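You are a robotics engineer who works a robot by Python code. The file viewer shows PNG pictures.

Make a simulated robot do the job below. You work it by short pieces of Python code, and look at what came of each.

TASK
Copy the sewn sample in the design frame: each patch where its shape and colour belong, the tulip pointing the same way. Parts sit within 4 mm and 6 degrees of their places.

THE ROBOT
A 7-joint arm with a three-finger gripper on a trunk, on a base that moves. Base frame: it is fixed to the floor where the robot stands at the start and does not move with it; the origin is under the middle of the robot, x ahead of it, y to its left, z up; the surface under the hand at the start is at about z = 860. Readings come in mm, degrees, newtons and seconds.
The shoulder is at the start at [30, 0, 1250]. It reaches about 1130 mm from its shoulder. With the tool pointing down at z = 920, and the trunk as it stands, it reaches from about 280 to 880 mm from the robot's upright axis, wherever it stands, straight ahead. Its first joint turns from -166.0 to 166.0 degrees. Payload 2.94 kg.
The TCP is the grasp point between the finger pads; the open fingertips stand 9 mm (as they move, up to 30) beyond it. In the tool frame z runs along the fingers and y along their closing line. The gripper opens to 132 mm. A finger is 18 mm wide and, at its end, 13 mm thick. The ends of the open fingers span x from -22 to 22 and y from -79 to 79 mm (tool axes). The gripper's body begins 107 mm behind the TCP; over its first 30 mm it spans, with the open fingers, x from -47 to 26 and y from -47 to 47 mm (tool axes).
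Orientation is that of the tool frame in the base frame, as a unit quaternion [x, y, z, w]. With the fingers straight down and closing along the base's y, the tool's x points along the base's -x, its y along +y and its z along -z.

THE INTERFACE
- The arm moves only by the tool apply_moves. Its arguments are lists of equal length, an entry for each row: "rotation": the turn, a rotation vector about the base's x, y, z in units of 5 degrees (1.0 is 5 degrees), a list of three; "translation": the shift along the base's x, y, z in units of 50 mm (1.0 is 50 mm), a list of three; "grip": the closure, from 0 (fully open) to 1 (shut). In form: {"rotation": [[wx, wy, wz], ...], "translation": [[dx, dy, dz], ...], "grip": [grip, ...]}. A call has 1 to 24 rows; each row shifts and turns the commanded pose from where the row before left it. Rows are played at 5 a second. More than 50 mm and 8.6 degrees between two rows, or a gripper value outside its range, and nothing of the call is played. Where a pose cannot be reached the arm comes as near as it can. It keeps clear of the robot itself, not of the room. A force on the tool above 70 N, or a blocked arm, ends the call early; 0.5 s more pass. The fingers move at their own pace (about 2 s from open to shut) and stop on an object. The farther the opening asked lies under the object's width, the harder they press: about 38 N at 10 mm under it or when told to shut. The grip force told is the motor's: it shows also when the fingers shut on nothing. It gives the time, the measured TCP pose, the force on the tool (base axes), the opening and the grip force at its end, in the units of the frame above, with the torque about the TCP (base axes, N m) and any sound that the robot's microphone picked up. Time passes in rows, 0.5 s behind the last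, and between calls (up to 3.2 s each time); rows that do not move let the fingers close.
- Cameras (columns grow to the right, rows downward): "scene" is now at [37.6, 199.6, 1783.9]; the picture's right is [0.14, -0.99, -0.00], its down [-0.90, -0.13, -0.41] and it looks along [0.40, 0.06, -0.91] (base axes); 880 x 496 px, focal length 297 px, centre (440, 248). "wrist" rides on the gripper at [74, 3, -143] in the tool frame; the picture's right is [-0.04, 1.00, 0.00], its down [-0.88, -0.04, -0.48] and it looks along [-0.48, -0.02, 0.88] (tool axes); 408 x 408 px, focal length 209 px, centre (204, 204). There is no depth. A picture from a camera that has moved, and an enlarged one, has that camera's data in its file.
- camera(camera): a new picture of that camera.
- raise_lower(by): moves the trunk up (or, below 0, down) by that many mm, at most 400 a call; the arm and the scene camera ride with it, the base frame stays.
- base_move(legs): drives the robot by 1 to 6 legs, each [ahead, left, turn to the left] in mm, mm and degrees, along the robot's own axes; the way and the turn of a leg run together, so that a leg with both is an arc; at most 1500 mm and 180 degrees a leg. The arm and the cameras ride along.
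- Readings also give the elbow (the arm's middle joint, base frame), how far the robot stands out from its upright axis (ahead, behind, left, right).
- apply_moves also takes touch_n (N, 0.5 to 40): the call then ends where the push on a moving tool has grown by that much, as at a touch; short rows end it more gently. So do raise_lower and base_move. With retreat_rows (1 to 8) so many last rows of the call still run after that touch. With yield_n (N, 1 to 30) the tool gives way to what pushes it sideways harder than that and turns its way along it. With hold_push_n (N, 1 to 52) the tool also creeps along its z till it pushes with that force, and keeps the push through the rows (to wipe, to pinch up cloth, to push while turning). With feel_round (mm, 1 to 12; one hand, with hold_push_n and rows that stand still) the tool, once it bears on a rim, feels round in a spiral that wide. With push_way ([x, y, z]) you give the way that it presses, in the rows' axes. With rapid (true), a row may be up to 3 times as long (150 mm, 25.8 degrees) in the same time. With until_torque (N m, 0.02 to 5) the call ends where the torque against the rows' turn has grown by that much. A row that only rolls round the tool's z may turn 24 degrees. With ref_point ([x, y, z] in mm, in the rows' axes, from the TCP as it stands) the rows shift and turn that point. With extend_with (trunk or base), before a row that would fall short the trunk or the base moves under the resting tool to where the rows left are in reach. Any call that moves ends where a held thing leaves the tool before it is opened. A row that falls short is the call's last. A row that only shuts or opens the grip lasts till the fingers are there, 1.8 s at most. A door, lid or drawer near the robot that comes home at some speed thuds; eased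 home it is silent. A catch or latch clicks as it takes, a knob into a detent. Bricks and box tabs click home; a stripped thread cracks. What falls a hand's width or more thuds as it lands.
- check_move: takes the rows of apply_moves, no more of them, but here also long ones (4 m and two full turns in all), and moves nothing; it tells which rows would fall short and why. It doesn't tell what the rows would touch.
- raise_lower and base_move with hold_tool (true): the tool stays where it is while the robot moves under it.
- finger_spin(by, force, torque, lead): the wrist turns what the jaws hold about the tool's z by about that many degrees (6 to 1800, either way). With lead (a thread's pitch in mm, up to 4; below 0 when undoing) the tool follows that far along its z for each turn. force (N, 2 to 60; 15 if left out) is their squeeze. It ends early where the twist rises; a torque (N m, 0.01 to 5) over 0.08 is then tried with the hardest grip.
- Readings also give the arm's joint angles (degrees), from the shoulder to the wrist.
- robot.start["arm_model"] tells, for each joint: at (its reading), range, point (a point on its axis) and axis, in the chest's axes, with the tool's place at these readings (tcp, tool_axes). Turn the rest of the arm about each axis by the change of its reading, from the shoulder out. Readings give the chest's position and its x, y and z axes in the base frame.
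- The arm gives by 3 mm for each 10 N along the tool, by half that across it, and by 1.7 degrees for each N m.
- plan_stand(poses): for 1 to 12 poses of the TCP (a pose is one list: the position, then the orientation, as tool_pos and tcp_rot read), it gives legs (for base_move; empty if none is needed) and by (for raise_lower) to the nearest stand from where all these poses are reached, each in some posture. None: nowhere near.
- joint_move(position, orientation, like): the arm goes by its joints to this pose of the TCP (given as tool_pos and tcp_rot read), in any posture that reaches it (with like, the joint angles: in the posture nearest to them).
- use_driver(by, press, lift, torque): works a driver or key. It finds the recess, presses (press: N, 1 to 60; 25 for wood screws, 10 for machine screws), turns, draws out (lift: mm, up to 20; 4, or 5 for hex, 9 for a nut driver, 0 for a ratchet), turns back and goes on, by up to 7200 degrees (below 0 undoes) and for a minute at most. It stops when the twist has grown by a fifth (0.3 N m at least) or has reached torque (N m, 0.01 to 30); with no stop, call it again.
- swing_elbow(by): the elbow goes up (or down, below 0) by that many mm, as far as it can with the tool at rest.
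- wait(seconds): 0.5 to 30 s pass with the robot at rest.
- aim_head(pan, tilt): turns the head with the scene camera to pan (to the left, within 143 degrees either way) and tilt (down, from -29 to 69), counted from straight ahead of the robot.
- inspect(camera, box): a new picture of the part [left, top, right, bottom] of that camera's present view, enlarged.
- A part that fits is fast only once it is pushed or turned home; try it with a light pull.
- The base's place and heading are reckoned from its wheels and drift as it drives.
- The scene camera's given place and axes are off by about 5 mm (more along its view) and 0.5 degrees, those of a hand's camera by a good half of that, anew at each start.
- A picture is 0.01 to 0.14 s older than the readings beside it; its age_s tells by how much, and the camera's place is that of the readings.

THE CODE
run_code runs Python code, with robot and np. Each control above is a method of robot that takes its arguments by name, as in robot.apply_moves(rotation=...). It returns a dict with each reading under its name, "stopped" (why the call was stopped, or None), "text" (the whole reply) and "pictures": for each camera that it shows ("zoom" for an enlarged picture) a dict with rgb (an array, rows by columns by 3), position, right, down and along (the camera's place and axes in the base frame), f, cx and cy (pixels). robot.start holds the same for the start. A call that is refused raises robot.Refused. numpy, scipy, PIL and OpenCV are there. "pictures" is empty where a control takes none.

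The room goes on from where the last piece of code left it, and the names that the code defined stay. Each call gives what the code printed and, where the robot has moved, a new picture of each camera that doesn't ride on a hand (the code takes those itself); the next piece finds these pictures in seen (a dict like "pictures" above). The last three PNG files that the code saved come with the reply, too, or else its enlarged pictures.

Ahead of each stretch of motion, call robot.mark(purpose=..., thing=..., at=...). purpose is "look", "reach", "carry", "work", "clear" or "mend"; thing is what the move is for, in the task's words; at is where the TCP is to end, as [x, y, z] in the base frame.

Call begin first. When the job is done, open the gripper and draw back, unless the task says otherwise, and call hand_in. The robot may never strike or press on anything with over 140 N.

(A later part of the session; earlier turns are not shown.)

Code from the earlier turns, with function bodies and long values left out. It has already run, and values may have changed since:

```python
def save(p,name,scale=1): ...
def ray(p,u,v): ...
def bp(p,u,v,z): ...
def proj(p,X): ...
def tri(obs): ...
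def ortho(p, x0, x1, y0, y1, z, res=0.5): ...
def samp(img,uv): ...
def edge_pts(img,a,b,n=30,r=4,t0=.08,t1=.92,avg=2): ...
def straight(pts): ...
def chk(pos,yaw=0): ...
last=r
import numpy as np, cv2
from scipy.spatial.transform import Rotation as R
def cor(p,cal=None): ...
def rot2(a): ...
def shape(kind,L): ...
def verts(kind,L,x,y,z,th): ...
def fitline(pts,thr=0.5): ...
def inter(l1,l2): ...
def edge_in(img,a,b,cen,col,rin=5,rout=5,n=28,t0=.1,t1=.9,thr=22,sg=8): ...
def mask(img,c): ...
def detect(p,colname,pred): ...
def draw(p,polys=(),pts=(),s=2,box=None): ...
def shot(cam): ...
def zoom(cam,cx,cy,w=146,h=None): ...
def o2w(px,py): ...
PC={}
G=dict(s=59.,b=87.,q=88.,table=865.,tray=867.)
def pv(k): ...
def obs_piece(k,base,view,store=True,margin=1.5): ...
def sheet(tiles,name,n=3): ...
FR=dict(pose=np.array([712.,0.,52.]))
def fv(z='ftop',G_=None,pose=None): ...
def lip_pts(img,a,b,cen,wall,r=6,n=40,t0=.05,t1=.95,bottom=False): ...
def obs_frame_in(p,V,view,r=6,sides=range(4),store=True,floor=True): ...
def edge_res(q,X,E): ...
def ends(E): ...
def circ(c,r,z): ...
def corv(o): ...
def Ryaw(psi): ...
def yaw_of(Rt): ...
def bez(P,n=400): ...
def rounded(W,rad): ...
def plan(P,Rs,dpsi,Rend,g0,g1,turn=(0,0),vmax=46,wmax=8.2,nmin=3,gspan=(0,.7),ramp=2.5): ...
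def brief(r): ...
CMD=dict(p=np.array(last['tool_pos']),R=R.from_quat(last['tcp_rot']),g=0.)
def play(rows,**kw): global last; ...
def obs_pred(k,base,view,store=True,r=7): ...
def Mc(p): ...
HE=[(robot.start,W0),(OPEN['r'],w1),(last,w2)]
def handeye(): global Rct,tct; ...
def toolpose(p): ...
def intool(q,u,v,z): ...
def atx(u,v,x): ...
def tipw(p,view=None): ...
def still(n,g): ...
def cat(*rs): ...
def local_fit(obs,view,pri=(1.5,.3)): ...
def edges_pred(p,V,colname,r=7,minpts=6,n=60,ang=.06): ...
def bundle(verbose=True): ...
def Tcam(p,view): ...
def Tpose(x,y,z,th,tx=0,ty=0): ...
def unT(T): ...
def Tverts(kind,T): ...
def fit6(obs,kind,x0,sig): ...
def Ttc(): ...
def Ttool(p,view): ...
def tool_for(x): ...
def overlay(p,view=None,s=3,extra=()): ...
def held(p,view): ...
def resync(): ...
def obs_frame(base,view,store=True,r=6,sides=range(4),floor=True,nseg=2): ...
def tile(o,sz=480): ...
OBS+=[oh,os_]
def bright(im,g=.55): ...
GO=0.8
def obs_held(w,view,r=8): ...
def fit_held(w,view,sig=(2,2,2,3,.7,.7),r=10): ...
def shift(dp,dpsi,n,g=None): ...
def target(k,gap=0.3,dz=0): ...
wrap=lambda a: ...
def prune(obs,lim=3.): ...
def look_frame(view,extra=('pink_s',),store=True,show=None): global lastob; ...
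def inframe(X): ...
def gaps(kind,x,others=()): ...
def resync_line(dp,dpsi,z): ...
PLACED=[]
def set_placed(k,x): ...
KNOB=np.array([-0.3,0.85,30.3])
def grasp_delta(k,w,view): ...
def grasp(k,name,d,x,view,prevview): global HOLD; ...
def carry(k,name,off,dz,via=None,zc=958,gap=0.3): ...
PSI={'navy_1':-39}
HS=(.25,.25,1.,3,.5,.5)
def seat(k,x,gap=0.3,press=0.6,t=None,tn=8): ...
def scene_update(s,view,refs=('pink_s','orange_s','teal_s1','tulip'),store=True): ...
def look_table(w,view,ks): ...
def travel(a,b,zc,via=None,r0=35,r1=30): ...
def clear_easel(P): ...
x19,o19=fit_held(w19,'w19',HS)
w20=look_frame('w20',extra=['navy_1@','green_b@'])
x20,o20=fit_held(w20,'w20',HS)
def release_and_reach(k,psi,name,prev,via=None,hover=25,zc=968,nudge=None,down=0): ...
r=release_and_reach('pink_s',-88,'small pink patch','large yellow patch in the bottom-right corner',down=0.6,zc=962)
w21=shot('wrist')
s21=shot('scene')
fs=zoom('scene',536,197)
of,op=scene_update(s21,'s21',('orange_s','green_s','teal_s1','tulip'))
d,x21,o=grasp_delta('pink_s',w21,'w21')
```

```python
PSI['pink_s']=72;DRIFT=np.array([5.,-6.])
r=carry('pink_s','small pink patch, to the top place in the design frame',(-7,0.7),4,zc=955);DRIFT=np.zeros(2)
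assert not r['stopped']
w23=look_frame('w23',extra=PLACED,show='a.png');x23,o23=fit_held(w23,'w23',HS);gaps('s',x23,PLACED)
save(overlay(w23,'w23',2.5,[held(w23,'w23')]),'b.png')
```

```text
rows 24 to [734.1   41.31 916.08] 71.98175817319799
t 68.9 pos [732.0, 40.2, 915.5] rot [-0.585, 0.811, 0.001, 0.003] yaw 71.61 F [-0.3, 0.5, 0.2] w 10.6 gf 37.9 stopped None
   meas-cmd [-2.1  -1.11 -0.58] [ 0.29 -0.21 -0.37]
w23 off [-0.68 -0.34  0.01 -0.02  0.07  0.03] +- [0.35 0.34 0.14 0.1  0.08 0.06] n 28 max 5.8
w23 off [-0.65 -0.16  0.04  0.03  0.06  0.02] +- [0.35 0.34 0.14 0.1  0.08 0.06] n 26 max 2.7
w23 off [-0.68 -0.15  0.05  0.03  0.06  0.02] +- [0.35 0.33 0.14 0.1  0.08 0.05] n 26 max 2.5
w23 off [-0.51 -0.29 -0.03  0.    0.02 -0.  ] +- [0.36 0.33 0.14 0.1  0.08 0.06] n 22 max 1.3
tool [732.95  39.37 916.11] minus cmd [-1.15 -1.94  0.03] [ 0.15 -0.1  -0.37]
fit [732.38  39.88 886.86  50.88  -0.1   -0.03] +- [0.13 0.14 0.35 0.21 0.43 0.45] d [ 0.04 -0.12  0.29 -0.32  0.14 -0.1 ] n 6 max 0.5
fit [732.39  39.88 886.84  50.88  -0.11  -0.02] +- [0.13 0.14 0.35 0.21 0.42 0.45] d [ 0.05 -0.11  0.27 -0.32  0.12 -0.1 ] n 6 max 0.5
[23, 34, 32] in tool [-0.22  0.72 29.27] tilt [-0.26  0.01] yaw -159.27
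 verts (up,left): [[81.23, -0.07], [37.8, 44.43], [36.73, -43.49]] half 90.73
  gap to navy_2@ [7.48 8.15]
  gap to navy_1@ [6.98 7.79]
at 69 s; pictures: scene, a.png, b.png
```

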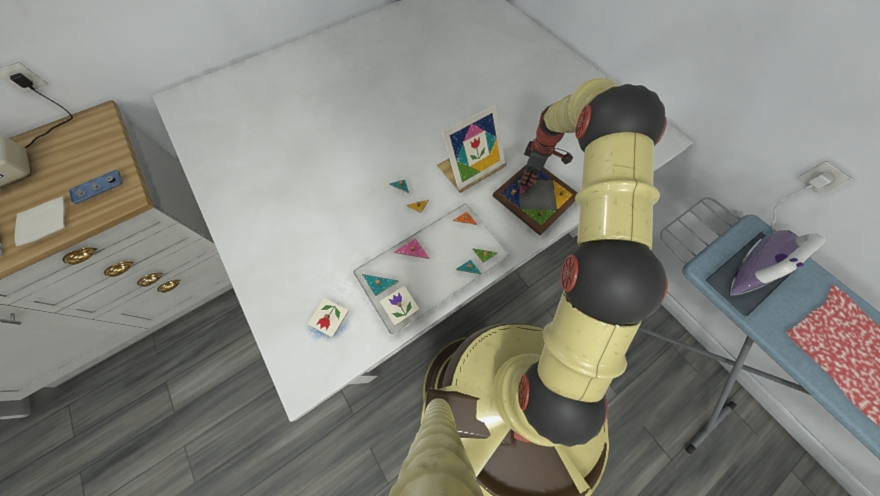

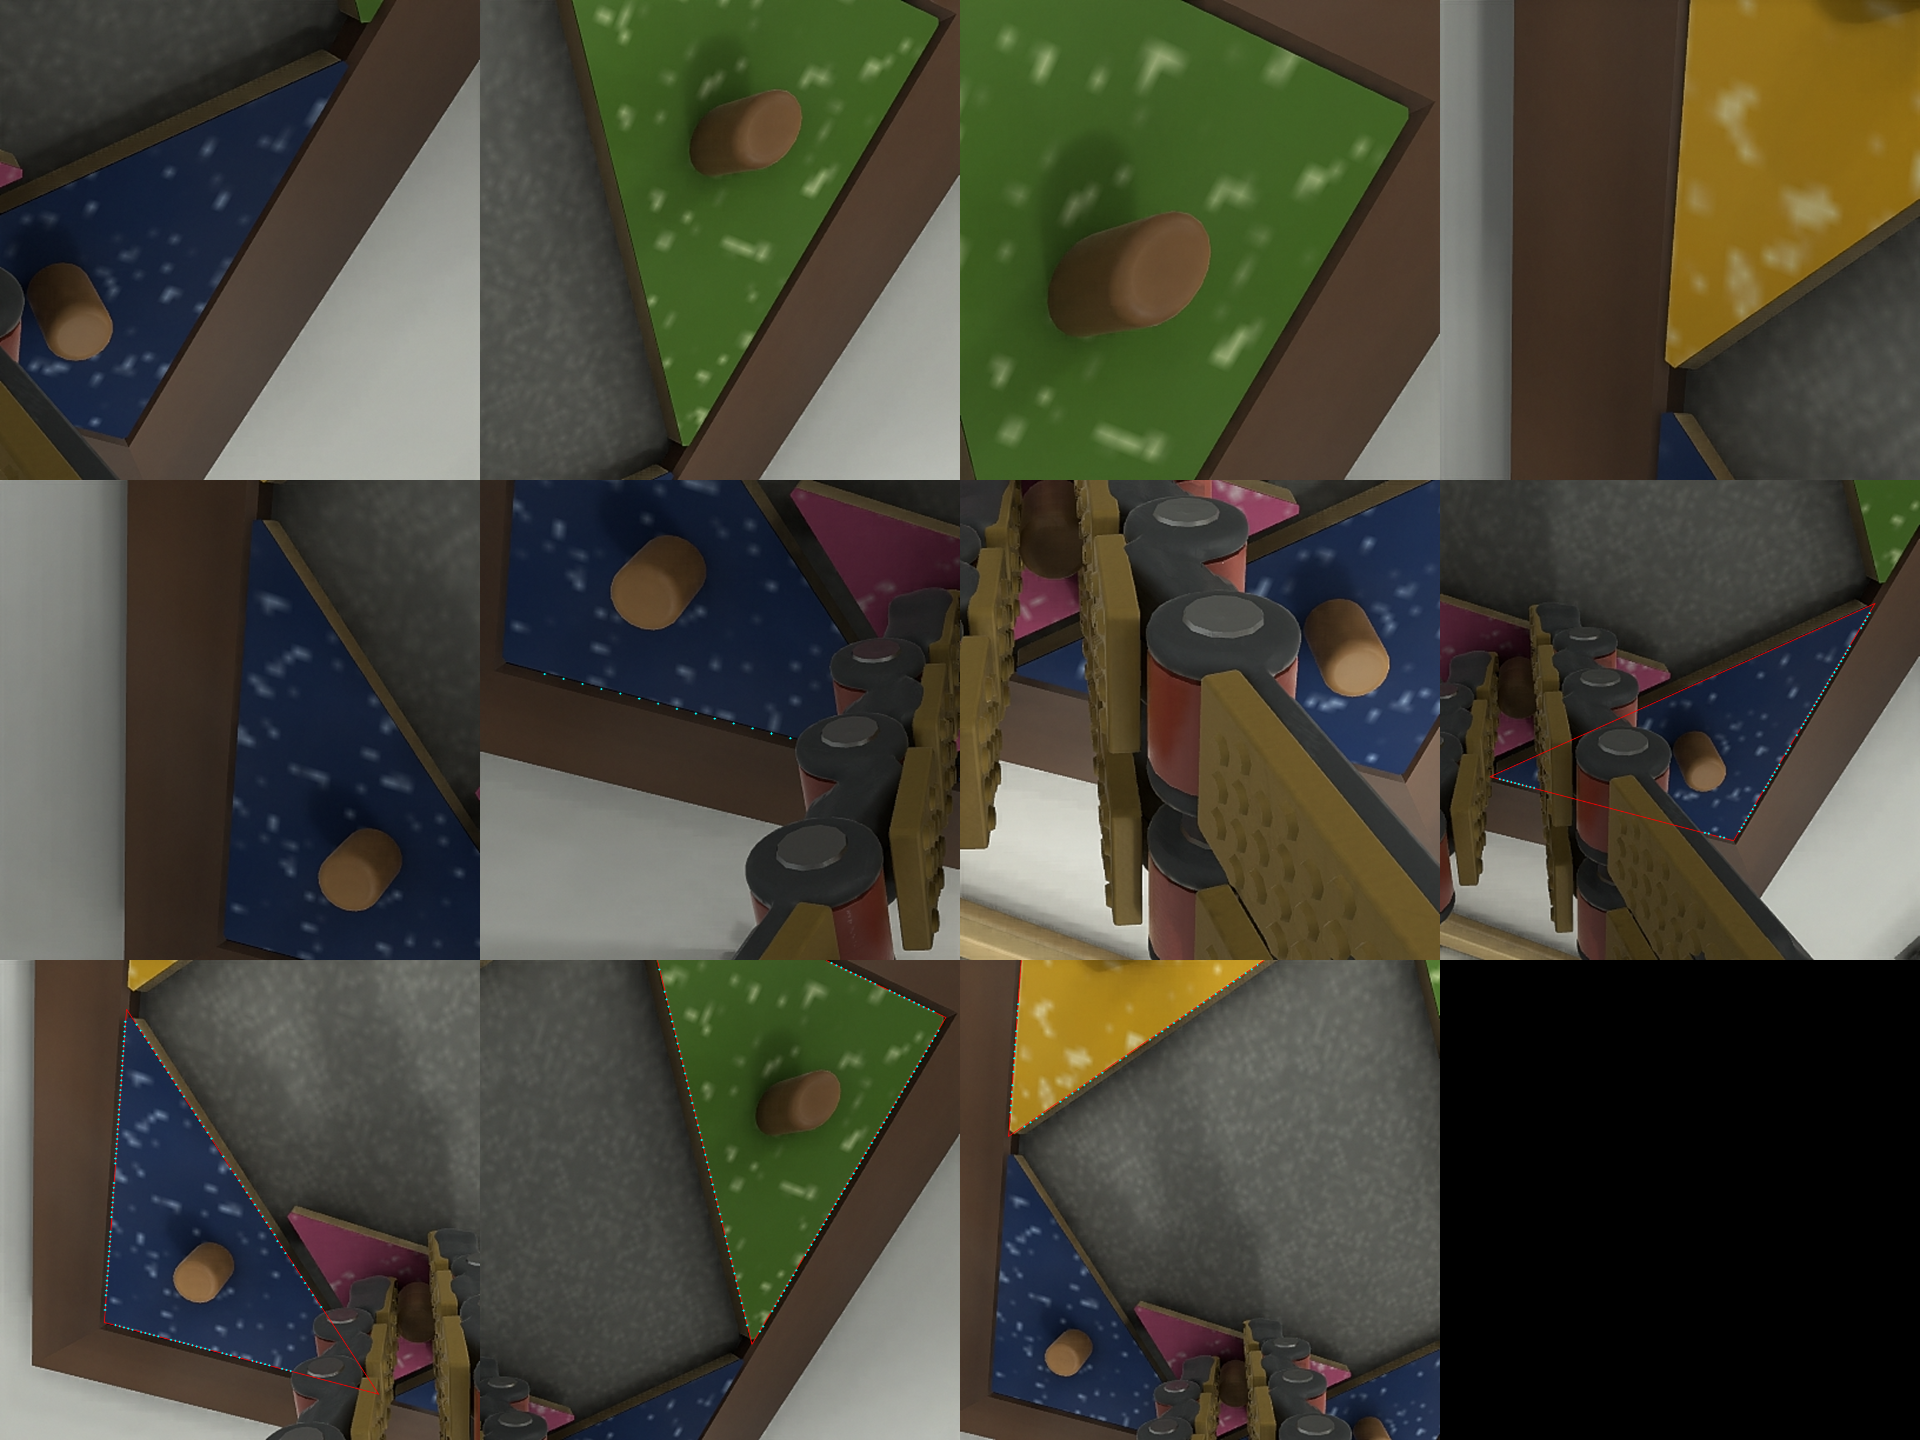

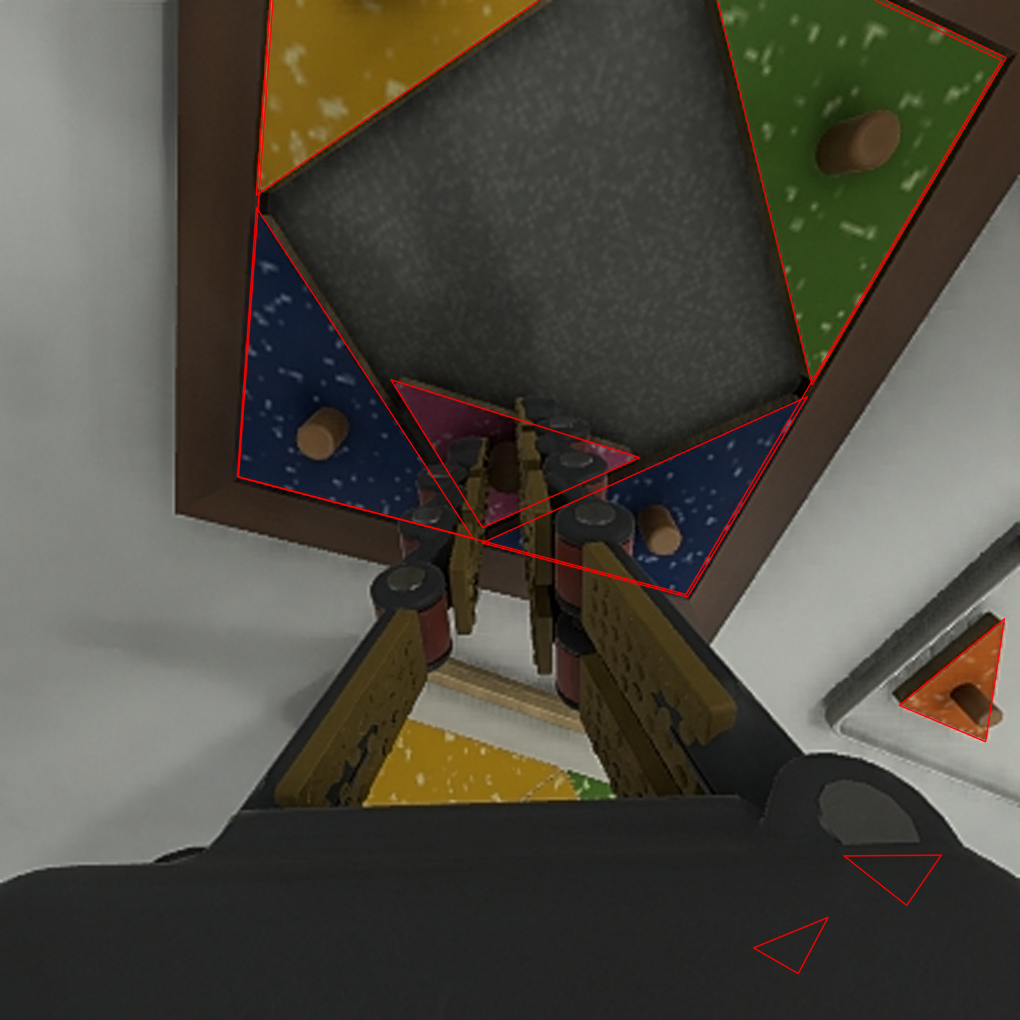

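```python
def tgt(k,gap,off):
    t=target(k,gap);t[:2]+=rot2(FR['pose'][2])@np.array(off,float);return t
r=seat('pink_s',x23,press=0.4,t=tgt('pink_s',0.1,(0,.4)))
def look_placed(view,ks,store=True,show=None):
    global lastob
    w=shot('wrist');HE.append((last,w))
    ob=[obs_pred(k,w,view,False,9) for k in ks];local_fit(ob,view,(1.,.15))
    if prune(ob):local_fit(ob,view,(1.,.15))
    ob=[obs_pred(k,w,view,store,4) for k in ks];local_fit(ob,view,(1.,.15))
    if prune(ob,2.):local_fit(ob,view,(1.,.15))
    if show:sheet([tile(o) for o in ob],show,4)
    lastob=ob
    T=Ttool(w,view);print('tool',T[:3,3],'minus cmd',T[:3,3]-CMD['p'],np.degrees((R.from_matrix(T[:3,:3])*CMD['R'].inv()).as_rotvec()))
    return w
w24=look_placed('w24',['navy_2@','green_b@','yellow_b@','orange_s']);x24,o24=fit_held(w24,'w24',HS);gaps('s',x24,PLACED)
save(bright(zoom('wrist',203,185,150)['rgb'],.7),'a.png',2.5)
```

```text
seat [ 5.75  7.43 -4.7 ] 0.6976537988351765
t 70.0 pos [740.7, 48.2, 911.2] rot [-0.592, 0.806, 0.001, 0.0] yaw 72.59 F [0.3, 0.4, -0.1] w 10.6 gf 38.2 stopped None
   meas-cmd [ 0.85 -0.54 -0.18] [ 0.09  0.07 -0.09]
w24 off [ 0.12 -1.75 -0.78  0.19 -0.12  0.02] +- [0.27 0.27 0.19 0.08 0.07 0.04] n 16 max 1.4
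w24 off [ 0.18 -1.94 -0.93  0.16 -0.15  0.03] +- [0.24 0.23 0.14 0.07 0.06 0.03] n 20 max 2.3
w24 off [ 0.17 -2.08 -0.93  0.14 -0.15  0.03] +- [0.24 0.23 0.14 0.07 0.06 0.03] n 18 max 1.4
tool [739.01  46.92 912.29] minus cmd [-0.85 -1.82  0.91] [ 0.05  0.01 -0.13]
fit [738.37  47.34 883.09  51.79  -0.09   0.  ] +- [0.13 0.14 0.34 0.21 0.42 0.45] d [-0.01 -0.04  0.08 -0.03  0.11 -0.08] n 6 max 0.3
fit [738.37  47.34 883.09  51.79  -0.09   0.  ] +- [0.12 0.14 0.34 0.21 0.42 0.45] d [-0.01 -0.03  0.08 -0.03  0.11 -0.08] n 6 max 0.3
[23, 34, 32] in tool [-0.19  0.72 29.2 ] tilt [-0.14  0.05] yaw -159.24
 verts (up,left): [[90.8, 0.35], [46.67, 44.15], [47.0, -43.78]] half 90.73
  gap to navy_2@ [1.09 1.74]
  gap to navy_1@ [0.32 0.5 ]
at 70 s; pictures: scene, a.png
```

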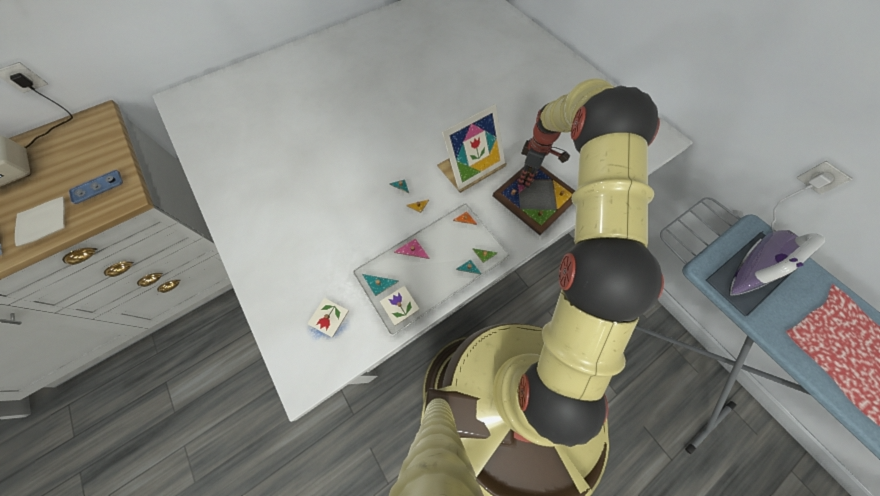

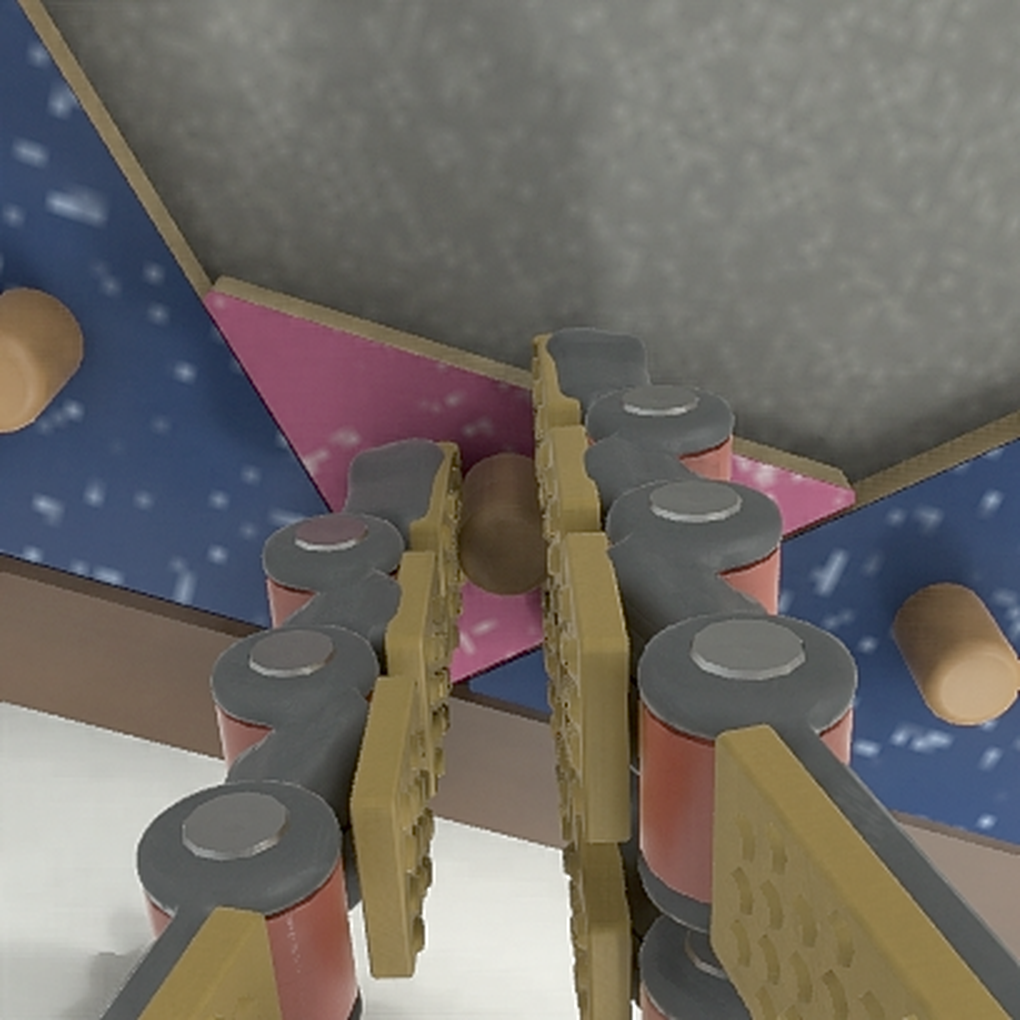

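```python
set_placed('pink_s',x24)
VE=np.array([525,275.])
r=release_and_reach('teal_s1',30,'small teal patch on the table','small pink patch in the top place',VE,down=0.5)
w25=shot('wrist');s25=shot('scene');HE.append((r,w25))
save(overlay(w25,None,2.5),'a.png')
fs=zoom('scene',536,197);save(fs,'b.png',1.5)
```

```text
easel 103.0
15 every row is in reach
t 71.1 pos [736.7, 48.1, 910.7] rot [-0.592, 0.806, 0.001, 0.0] yaw 72.59 F [0.5, 0.3, 1.6] w 26.2 gf 0.1 stopped None
   meas-cmd [-3.15 -0.64 -0.18] [ 0.09  0.07 -0.09]
t 74.7 pos [677.1, 495.0, 923.6] rot [-0.258, 0.966, 0.001, 0.0] yaw 29.91 F [0.3, 0.3, 0.8] w 26.2 gf 0.1 stopped None
   meas-cmd [-1.07  0.43 -0.18] [ 0.11  0.03 -0.09]
at 75 s; pictures: scene, a.png, b.png
```

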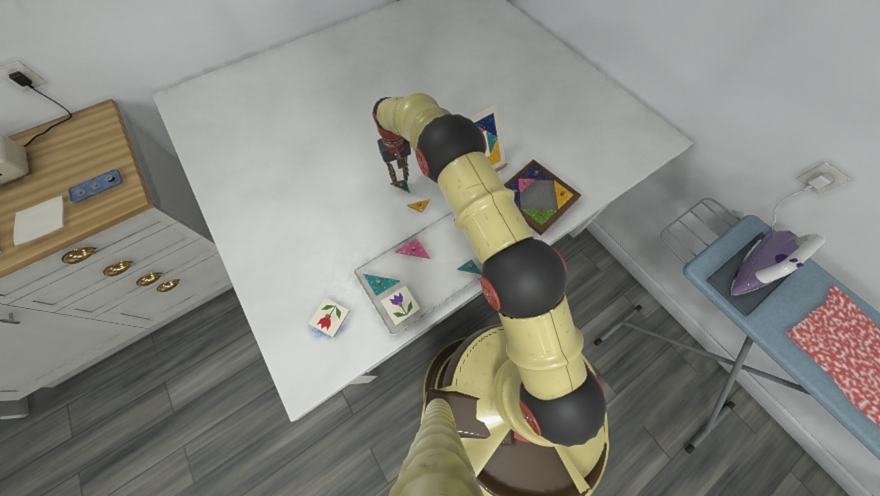

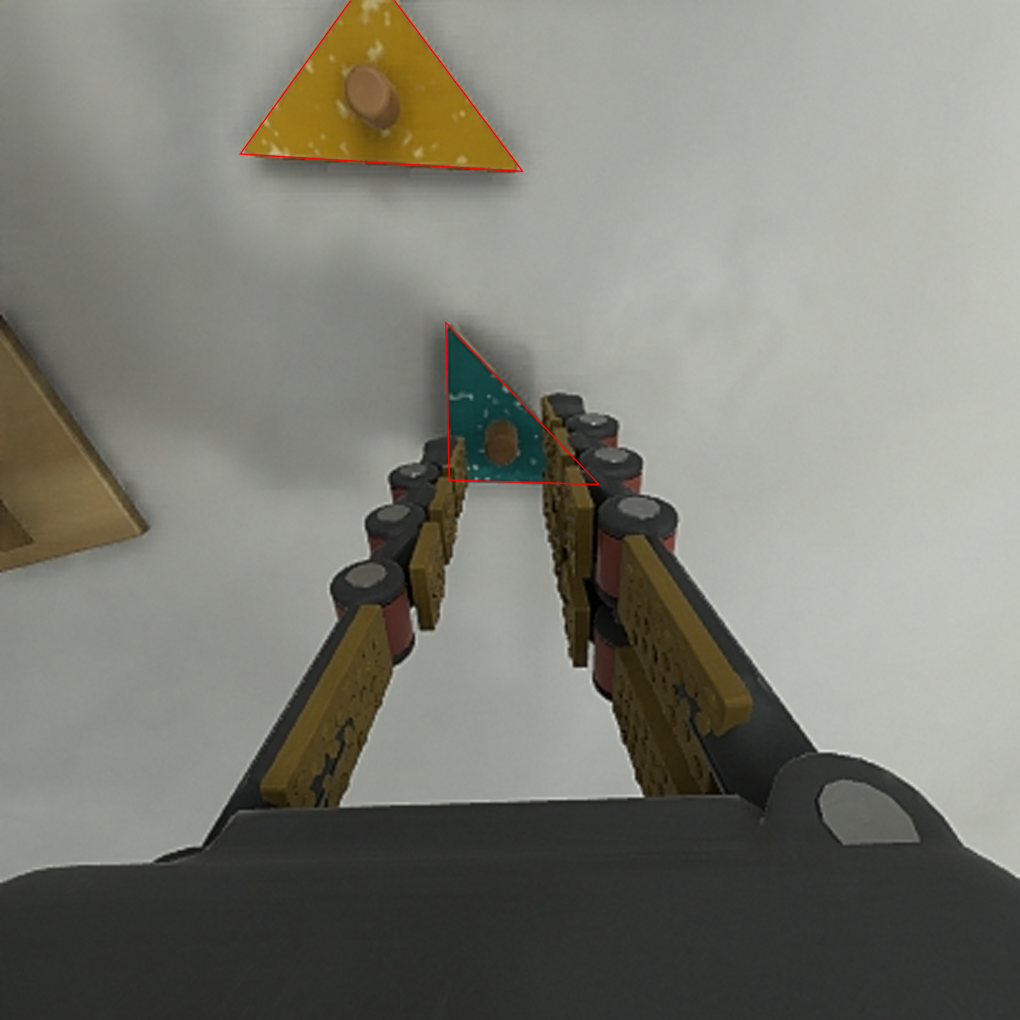

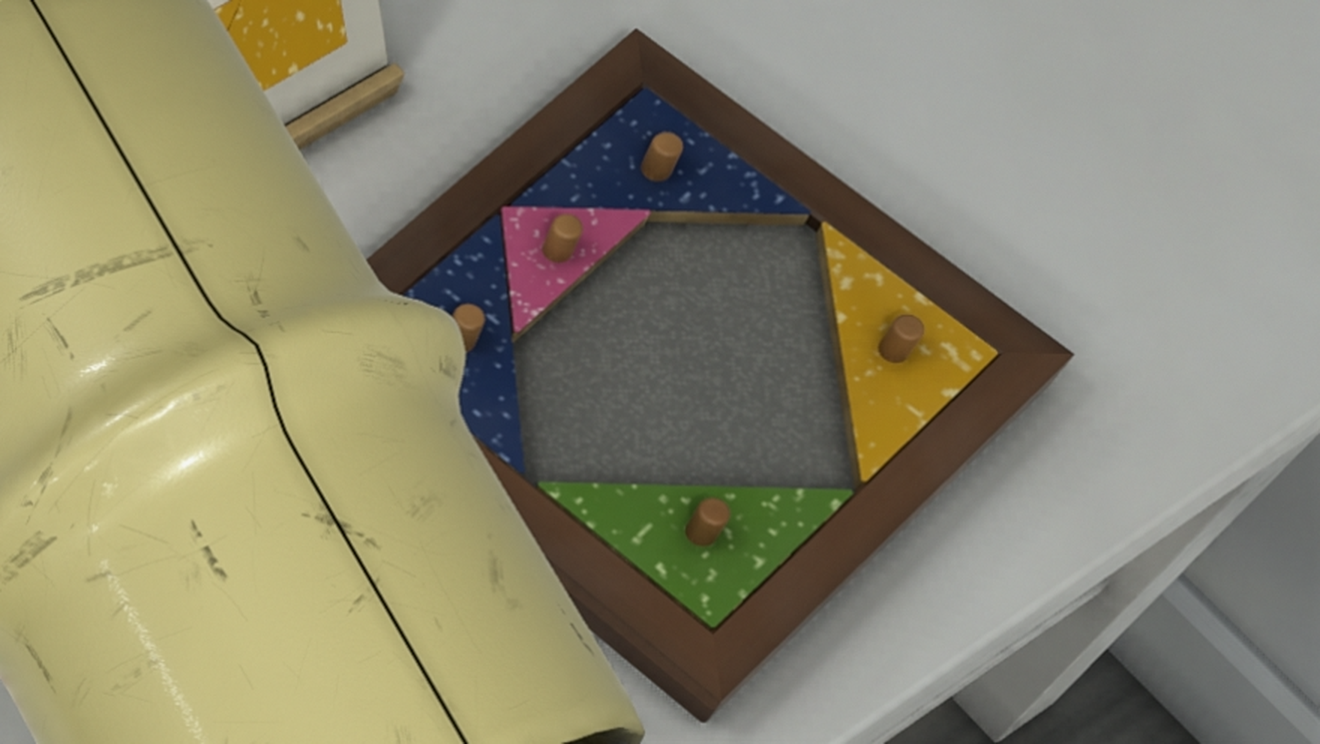

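```python
of,op=scene_update(s25,'s25',('yellow_s','pink_b','tulip','green_b@','yellow_b@'))
PC['pink_s@']['pose']=op[4]['x'][[0,1,3]];OBS.append(op[4])
ob=look_table(w25,'w25',['teal_s1','yellow_s'])
d,x25,o=grasp_delta('teal_s1',w25,'w25')
assert np.abs(d[:2]).max()<4 and -28<d[2]<-22
w26,x26=grasp('teal_s1','small teal patch on the table',d,x25,'w26','w25')
```

```text
s25 off [ 0.06  0.04 -0.01  0.01  0.    0.01] +- [0.26 0.27 0.12 0.02 0.01 0.01] n 32 max 1.0
s25 off [ 0.12 -0.09  0.05 -0.   -0.    0.01] +- [0.26 0.27 0.12 0.02 0.01 0.01] n 40 max 5.9
s25 off [ 0.06  0.03 -0.03  0.01  0.    0.01] +- [0.26 0.27 0.12 0.02 0.01 0.01] n 34 max 1.0
navy_2@ [[0.2, -0.1], [0.3, -0.0], [-0.1, -0.1]] fit [689.97  84.89 882.54  96.66  -0.     0.  ] +- [0.25 0.1  0.01 0.23 0.01 0.01] d [-0.2  -0.03 -0.    0.17 -0.    0.  ] n 6 max 0.4
 verts (up,left): [[90.29, 91.05], [1.75, 90.91], [90.43, 2.5]] half 90.73
navy_1@ [[0.3, 0.2], [-0.6, -0.0], [0.2, 0.3]] fit [785.5    8.12 882.54   6.46   0.    -0.  ] +- [0.11 0.15 0.01 0.17 0.01 0.01] d [ 0.26 -0.06  0.   -0.17  0.   -0.  ] n 6 max 0.6
 verts (up,left): [[89.51, -90.64], [89.69, -2.1], [0.96, -90.46]] half 90.73
green_b@ [[0.0, -0.1], [0.3, 0.2], [0.0, 0.0]] fit [ 614.83  -11.18  882.54 -173.45   -0.     -0.  ] +- [0.1  0.13 0.01 0.16 0.01 0.01] d [ 0.08  0.02  0.    0.02 -0.   -0.  ] n 6 max 0.5
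 verts (up,left): [[-90.64, 90.17], [-90.68, 1.63], [-2.1, 90.14]] half 90.73
yellow_b@ [[0.2, 0.2], [0.3, 0.3], [0.2, 0.2]] fit [710.13 -86.92 882.54 -83.48  -0.    -0.  ] +- [0.15 0.1  0.01 0.17 0.01 0.01] d [-0.03 -0.02  0.   -0.01 -0.   -0.  ] n 6 max 1.1
 verts (up,left): [[-90.79, -90.57], [-2.24, -90.66], [-90.7, -2.02]] half 90.73
pink_s@ [[0.2, 0.2], [-0.7, -0.6], [1.3, 1.2]] fit [739.12  47.46 882.54  51.8   -0.    -0.  ] +- [0.15 0.12 0.01 0.24 0.01 0.01] d [ 0.75  0.12  0.    0.01 -0.   -0.  ] n 6 max 1.0
 verts (up,left): [[91.36, -0.16], [47.22, 43.63], [47.56, -44.29]] half 90.73
w25 off [-0.14 -0.33  0.87  0.05 -0.03  0.02] +- [0.37 0.36 0.19 0.1  0.1  0.07] n 12 max 0.7
w25 off [-0.14 -0.33  0.87  0.05 -0.03  0.02] +- [0.37 0.36 0.19 0.1  0.1  0.07] n 12 max 0.7
fit [678.17 494.61 868.21 -19.69   0.    -0.  ] +- [0.15 0.1  0.37 0.17 0.15 0.15] d [ 0.    0.03  0.03  0.01  0.   -0.  ] n 6 max 0.0
delta [  1.99  -1.42 -25.16] tool-cmd [-1.78  0.51  0.19]
t 76.8 pos [677.7, 492.9, 897.8] rot [-0.259, 0.966, 0.001, 0.0] yaw 30.02 F [-1.0, -0.8, -0.2] w 10.5 gf 35.8 stopped None
   meas-cmd [-2.45 -0.25 -0.82] [0.11 0.03 0.02]
fit [677.7  494.59 868.84 -18.79   0.02  -0.05] +- [0.17 0.1  0.39 0.24 0.39 0.39] d [ 0.01 -0.17  1.03  0.89  0.02 -0.05] n 6 max 0.2
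fit [677.7  494.59 868.88 -18.8    0.02  -0.05] +- [0.17 0.1  0.39 0.24 0.39 0.39] d [ 0.01 -0.18  1.07  0.89  0.02 -0.05] n 6 max 0.2
[10, 20, 35] in tool [-0.22  0.69 29.53] tilt [0.12 0.18] yaw -131.14
at 77 s; pictures: scene, a.png
```

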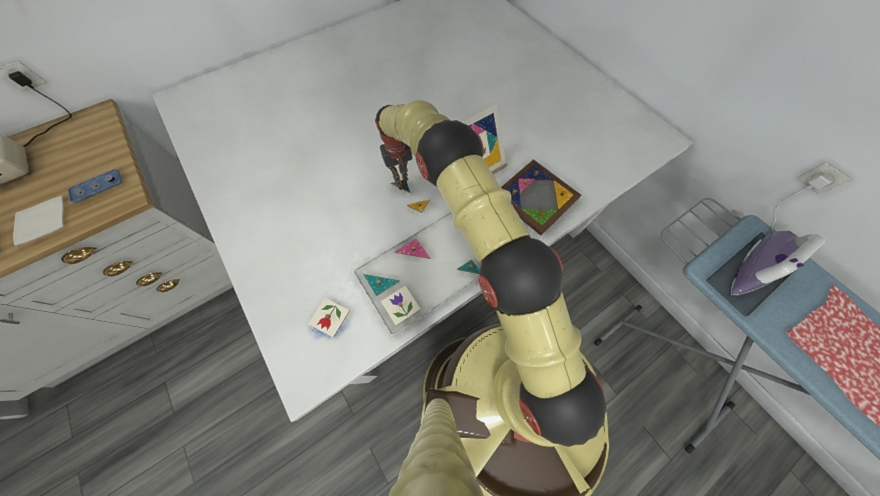

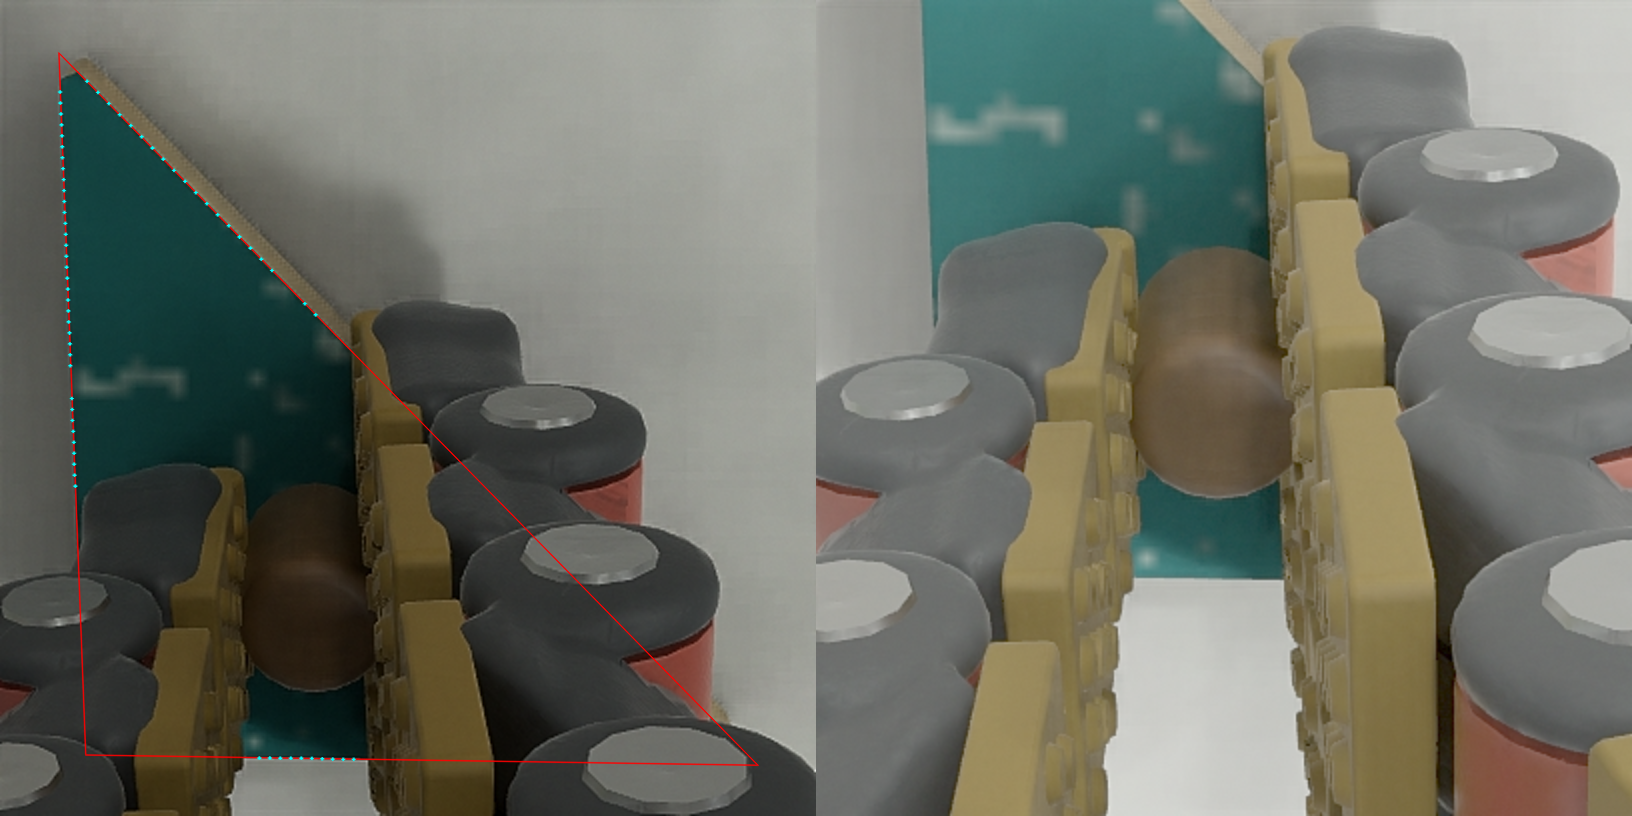

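```python
PSI['teal_s1']=10
VE=np.array([525,275.]);c=clear_easel(travel(CMD['p'],target('teal_s1')[:3]+[0,0,34],958,VE));print(c);assert c>95
r=carry('teal_s1','small teal patch, to the right-hand place in the design frame',(-0.5,7),4,VE)
assert not r['stopped']
w27=look_placed('w27',['navy_2@','green_b@','yellow_b@'],show='a.png');x27,o27=fit_held(w27,'w27',HS)
def refit(k,w,view,update=True):
    o=obs_pred(k,w,view,False,7);P=PC[k]['pose'];print(k,[len(e) for e in o['E']],end=' ')
    x=fit6([o],PC[k]['kind'],np.r_[P[:2],G['placed'],P[2],0,0],[.7,.7,.01,.5,.01,.01]);gaps(PC[k]['kind'],x)
    if update:PC[k]['pose']=x[[0,1,3]]
    return o
oa=[refit(k,w27,'w27') for k in ('navy_1@','pink_s@')]
gaps('s',x27,PLACED)
sheet([tile(o) for o in lastob+oa+[o27]],'a.png',3)
save(overlay(w27,'w27',2.5,[held(w27,'w27')]),'b.png')
```

```text
101.42631349040454
rows 19 to [742.34 -35.72 916.07] 10.43183121869427
t 81.6 pos [740.8, -36.3, 915.4] rot [-0.09, 0.996, 0.001, 0.003] yaw 10.33 F [-0.1, 0.6, 0.4] w 10.5 gf 38.0 stopped None
   meas-cmd [-1.54 -0.58 -0.67] [ 0.15 -0.33 -0.11]
w27 off [-1.07 -0.26 -0.35  0.03 -0.02 -0.04] +- [0.31 0.32 0.17 0.1  0.08 0.06] n 18 max 1.1
w27 off [-1.08 -0.26 -0.36  0.03 -0.02 -0.04] +- [0.31 0.32 0.17 0.1  0.08 0.06] n 18 max 1.1
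tool [740.31 -36.8  916.88] minus cmd [-2.03 -1.07  0.81] [ 0.23 -0.28 -0.16]
fit [740.49 -35.98 887.46 -38.76   0.12  -0.47] +- [0.16 0.11 0.39 0.25 0.49 0.46] d [-0.05 -0.02  0.11 -0.16  0.04 -0.05] n 6 max 0.3
fit [740.48 -35.97 887.48 -38.75   0.09  -0.5 ] +- [0.16 0.11 0.39 0.25 0.49 0.46] d [-0.07 -0.01  0.13 -0.16  0.02 -0.08] n 6 max 0.3
[10, 20, 36] in tool [-0.15  0.69 29.4 ] tilt [0.2  0.17] yaw -130.98
navy_1@ [29, 30, 14] fit [785.54   8.13 882.54   6.56   0.     0.  ] +- [0.08 0.16 0.01 0.15 0.01 0.01] d [ 0.3  -0.04  0.   -0.06  0.    0.  ] n 6 max 0.2
 verts (up,left): [[89.6, -90.61], [89.61, -2.06], [1.05, -90.59]] half 90.73
pink_s@ [52, 47, 48] fit [739.08  47.49 882.54  51.77   0.    -0.  ] +- [0.08 0.07 0.01 0.13 0.01 0.01] d [-0.03  0.02  0.   -0.03  0.   -0.  ] n 6 max 0.2
 verts (up,left): [[91.35, -0.13], [47.24, 43.68], [47.53, -44.24]] half 90.73
 verts (up,left): [[-2.63, -82.5], [41.58, -38.79], [-46.35, -38.3]] half 90.73
  gap to navy_1@ [7.99 8.33]
  gap to yellow_b@ [5.46 5.76]
  gap to pink_s@ [ 5.94 50.3 ]
at 82 s; pictures: scene, a.png, b.png
```

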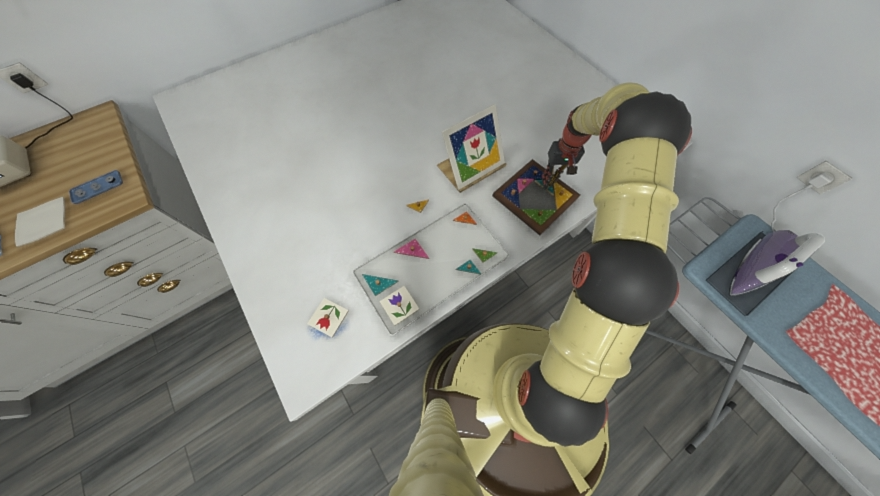

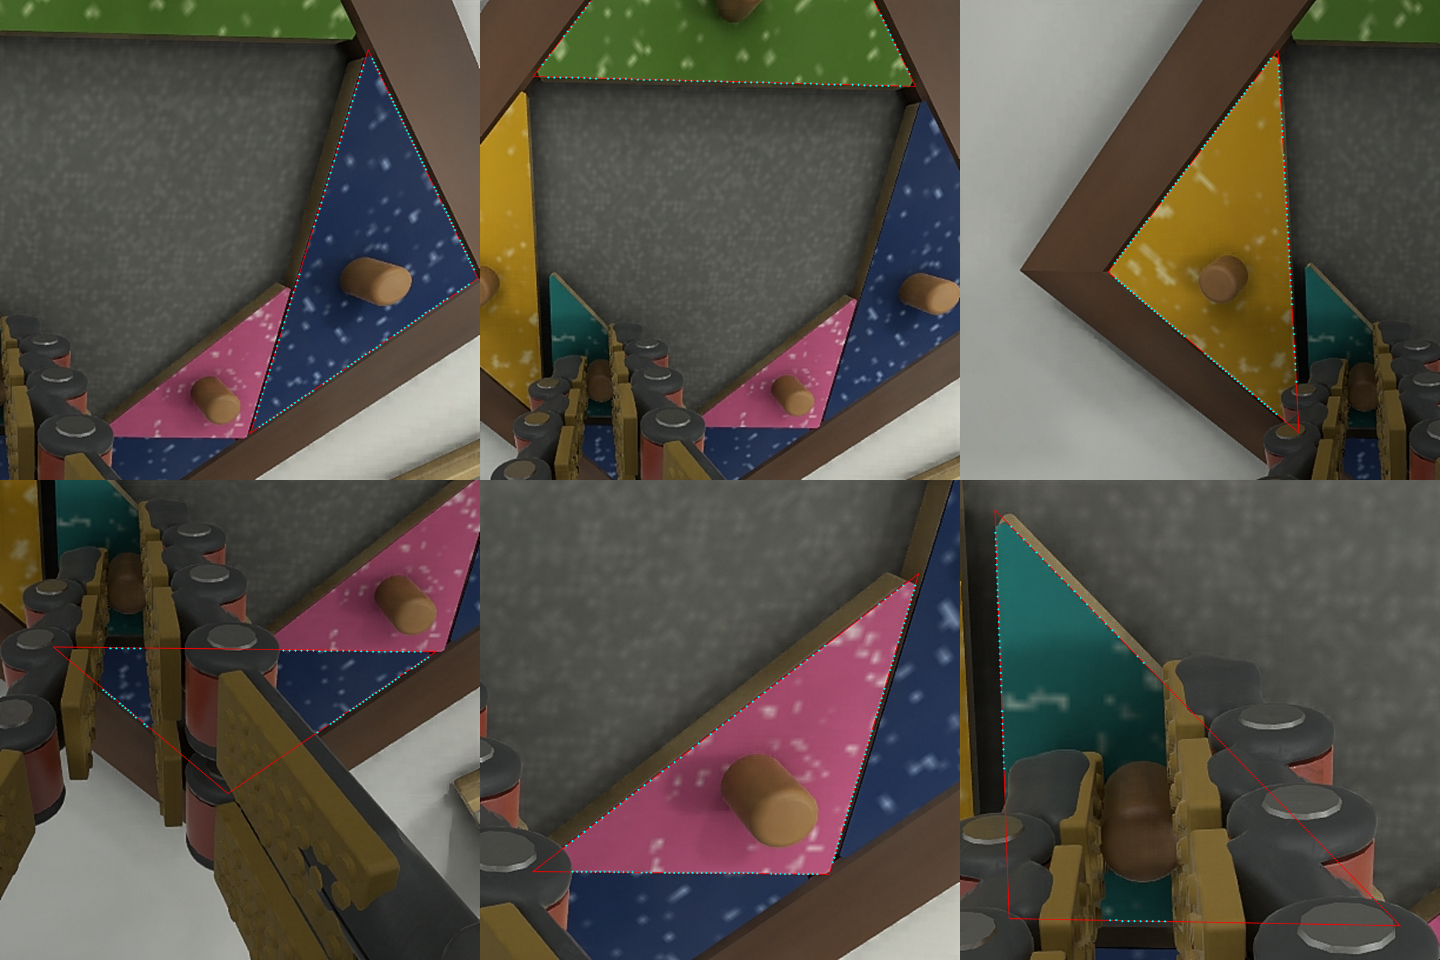

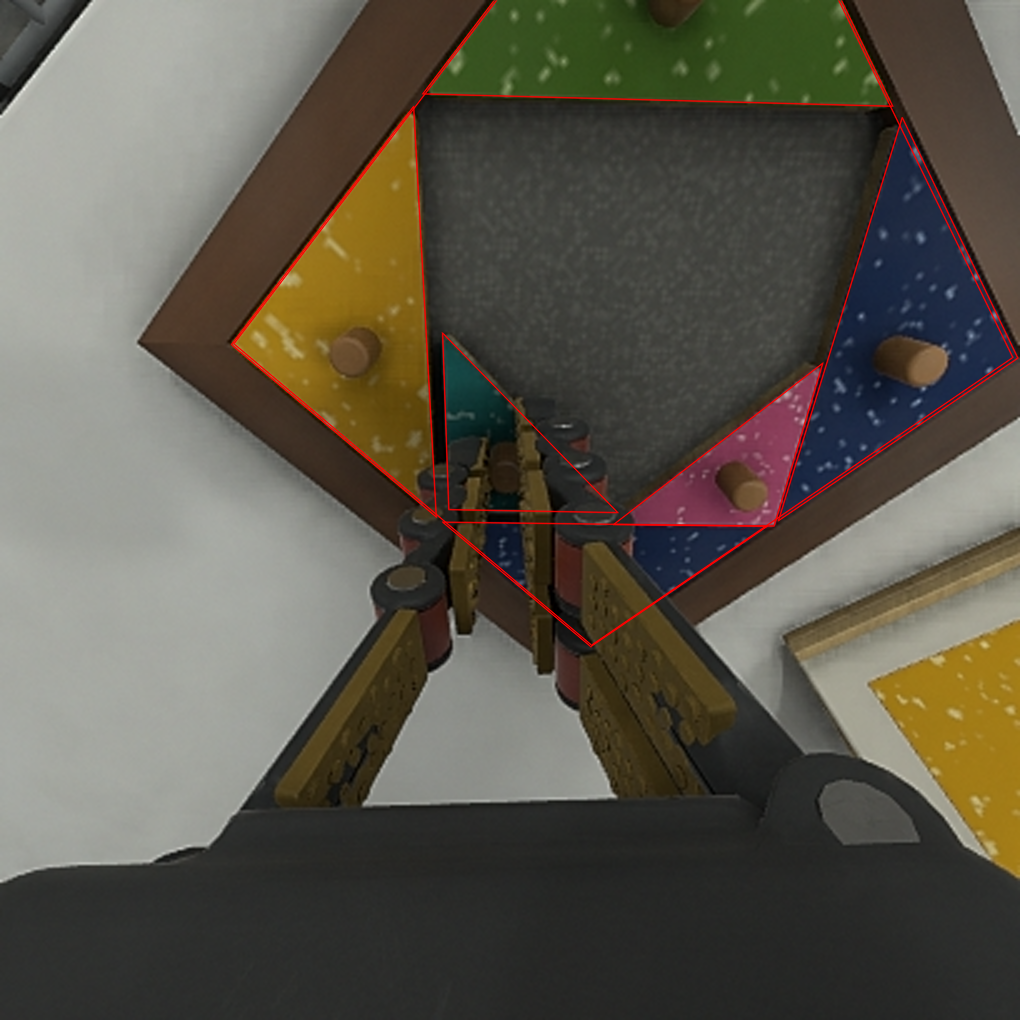

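```python
r=seat('teal_s1',x27,press=0.5,t=tgt('teal_s1',0.4,(-.6,0)))
w28=look_placed('w28',['navy_2@','green_b@','yellow_b@','pink_s@']);x28,o28=fit_held(w28,'w28',HS);gaps('s',x28,PLACED)
save(bright(zoom('wrist',203,180,150)['rgb'],.7),'a.png',2.5)
```

```text
seat [ 7.29 -3.4  -5.45] 0.321639336862404
t 82.7 pos [747.9, -40.0, 911.9] rot [-0.095, 0.996, 0.001, 0.001] yaw 10.90 F [0.7, 0.8, 1.6] w 10.5 gf 37.8 stopped None
   meas-cmd [-1.73 -0.88  1.27] [ 0.12 -0.1   0.14]
w28 off [-1.13  0.89 -0.22 -0.04 -0.03 -0.03] +- [0.29 0.28 0.15 0.08 0.08 0.05] n 22 max 1.1
w28 off [-1.14  0.88 -0.22 -0.04 -0.02 -0.03] +- [0.3  0.28 0.15 0.08 0.08 0.05] n 22 max 1.1
tool [748.05 -39.99 912.28] minus cmd [-1.58 -0.86  1.65] [ 0.22 -0.1   0.01]
fit [748.07 -39.16 883.02 -38.22   0.1   -0.39] +- [0.16 0.11 0.39 0.25 0.49 0.46] d [-0.05 -0.    0.14  0.03  0.01 -0.07] n 6 max 0.2
fit [748.07 -39.16 883.02 -38.22   0.1   -0.39] +- [0.16 0.11 0.39 0.25 0.49 0.46] d [-0.05  0.    0.14  0.04  0.01 -0.07] n 6 max 0.2
[10, 20, 36] in tool [-0.1   0.7  29.26] tilt [0.27 0.18] yaw -131.02
 verts (up,left): [[-0.14, -90.43], [43.66, -46.31], [-44.27, -46.63]] half 90.73
  gap to navy_1@ [0.96 1.44]
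  gap to yellow_b@ [1.34 1.61]
  gap to pink_s@ [ 3.88 47.83]
at 83 s; pictures: scene, a.png
```

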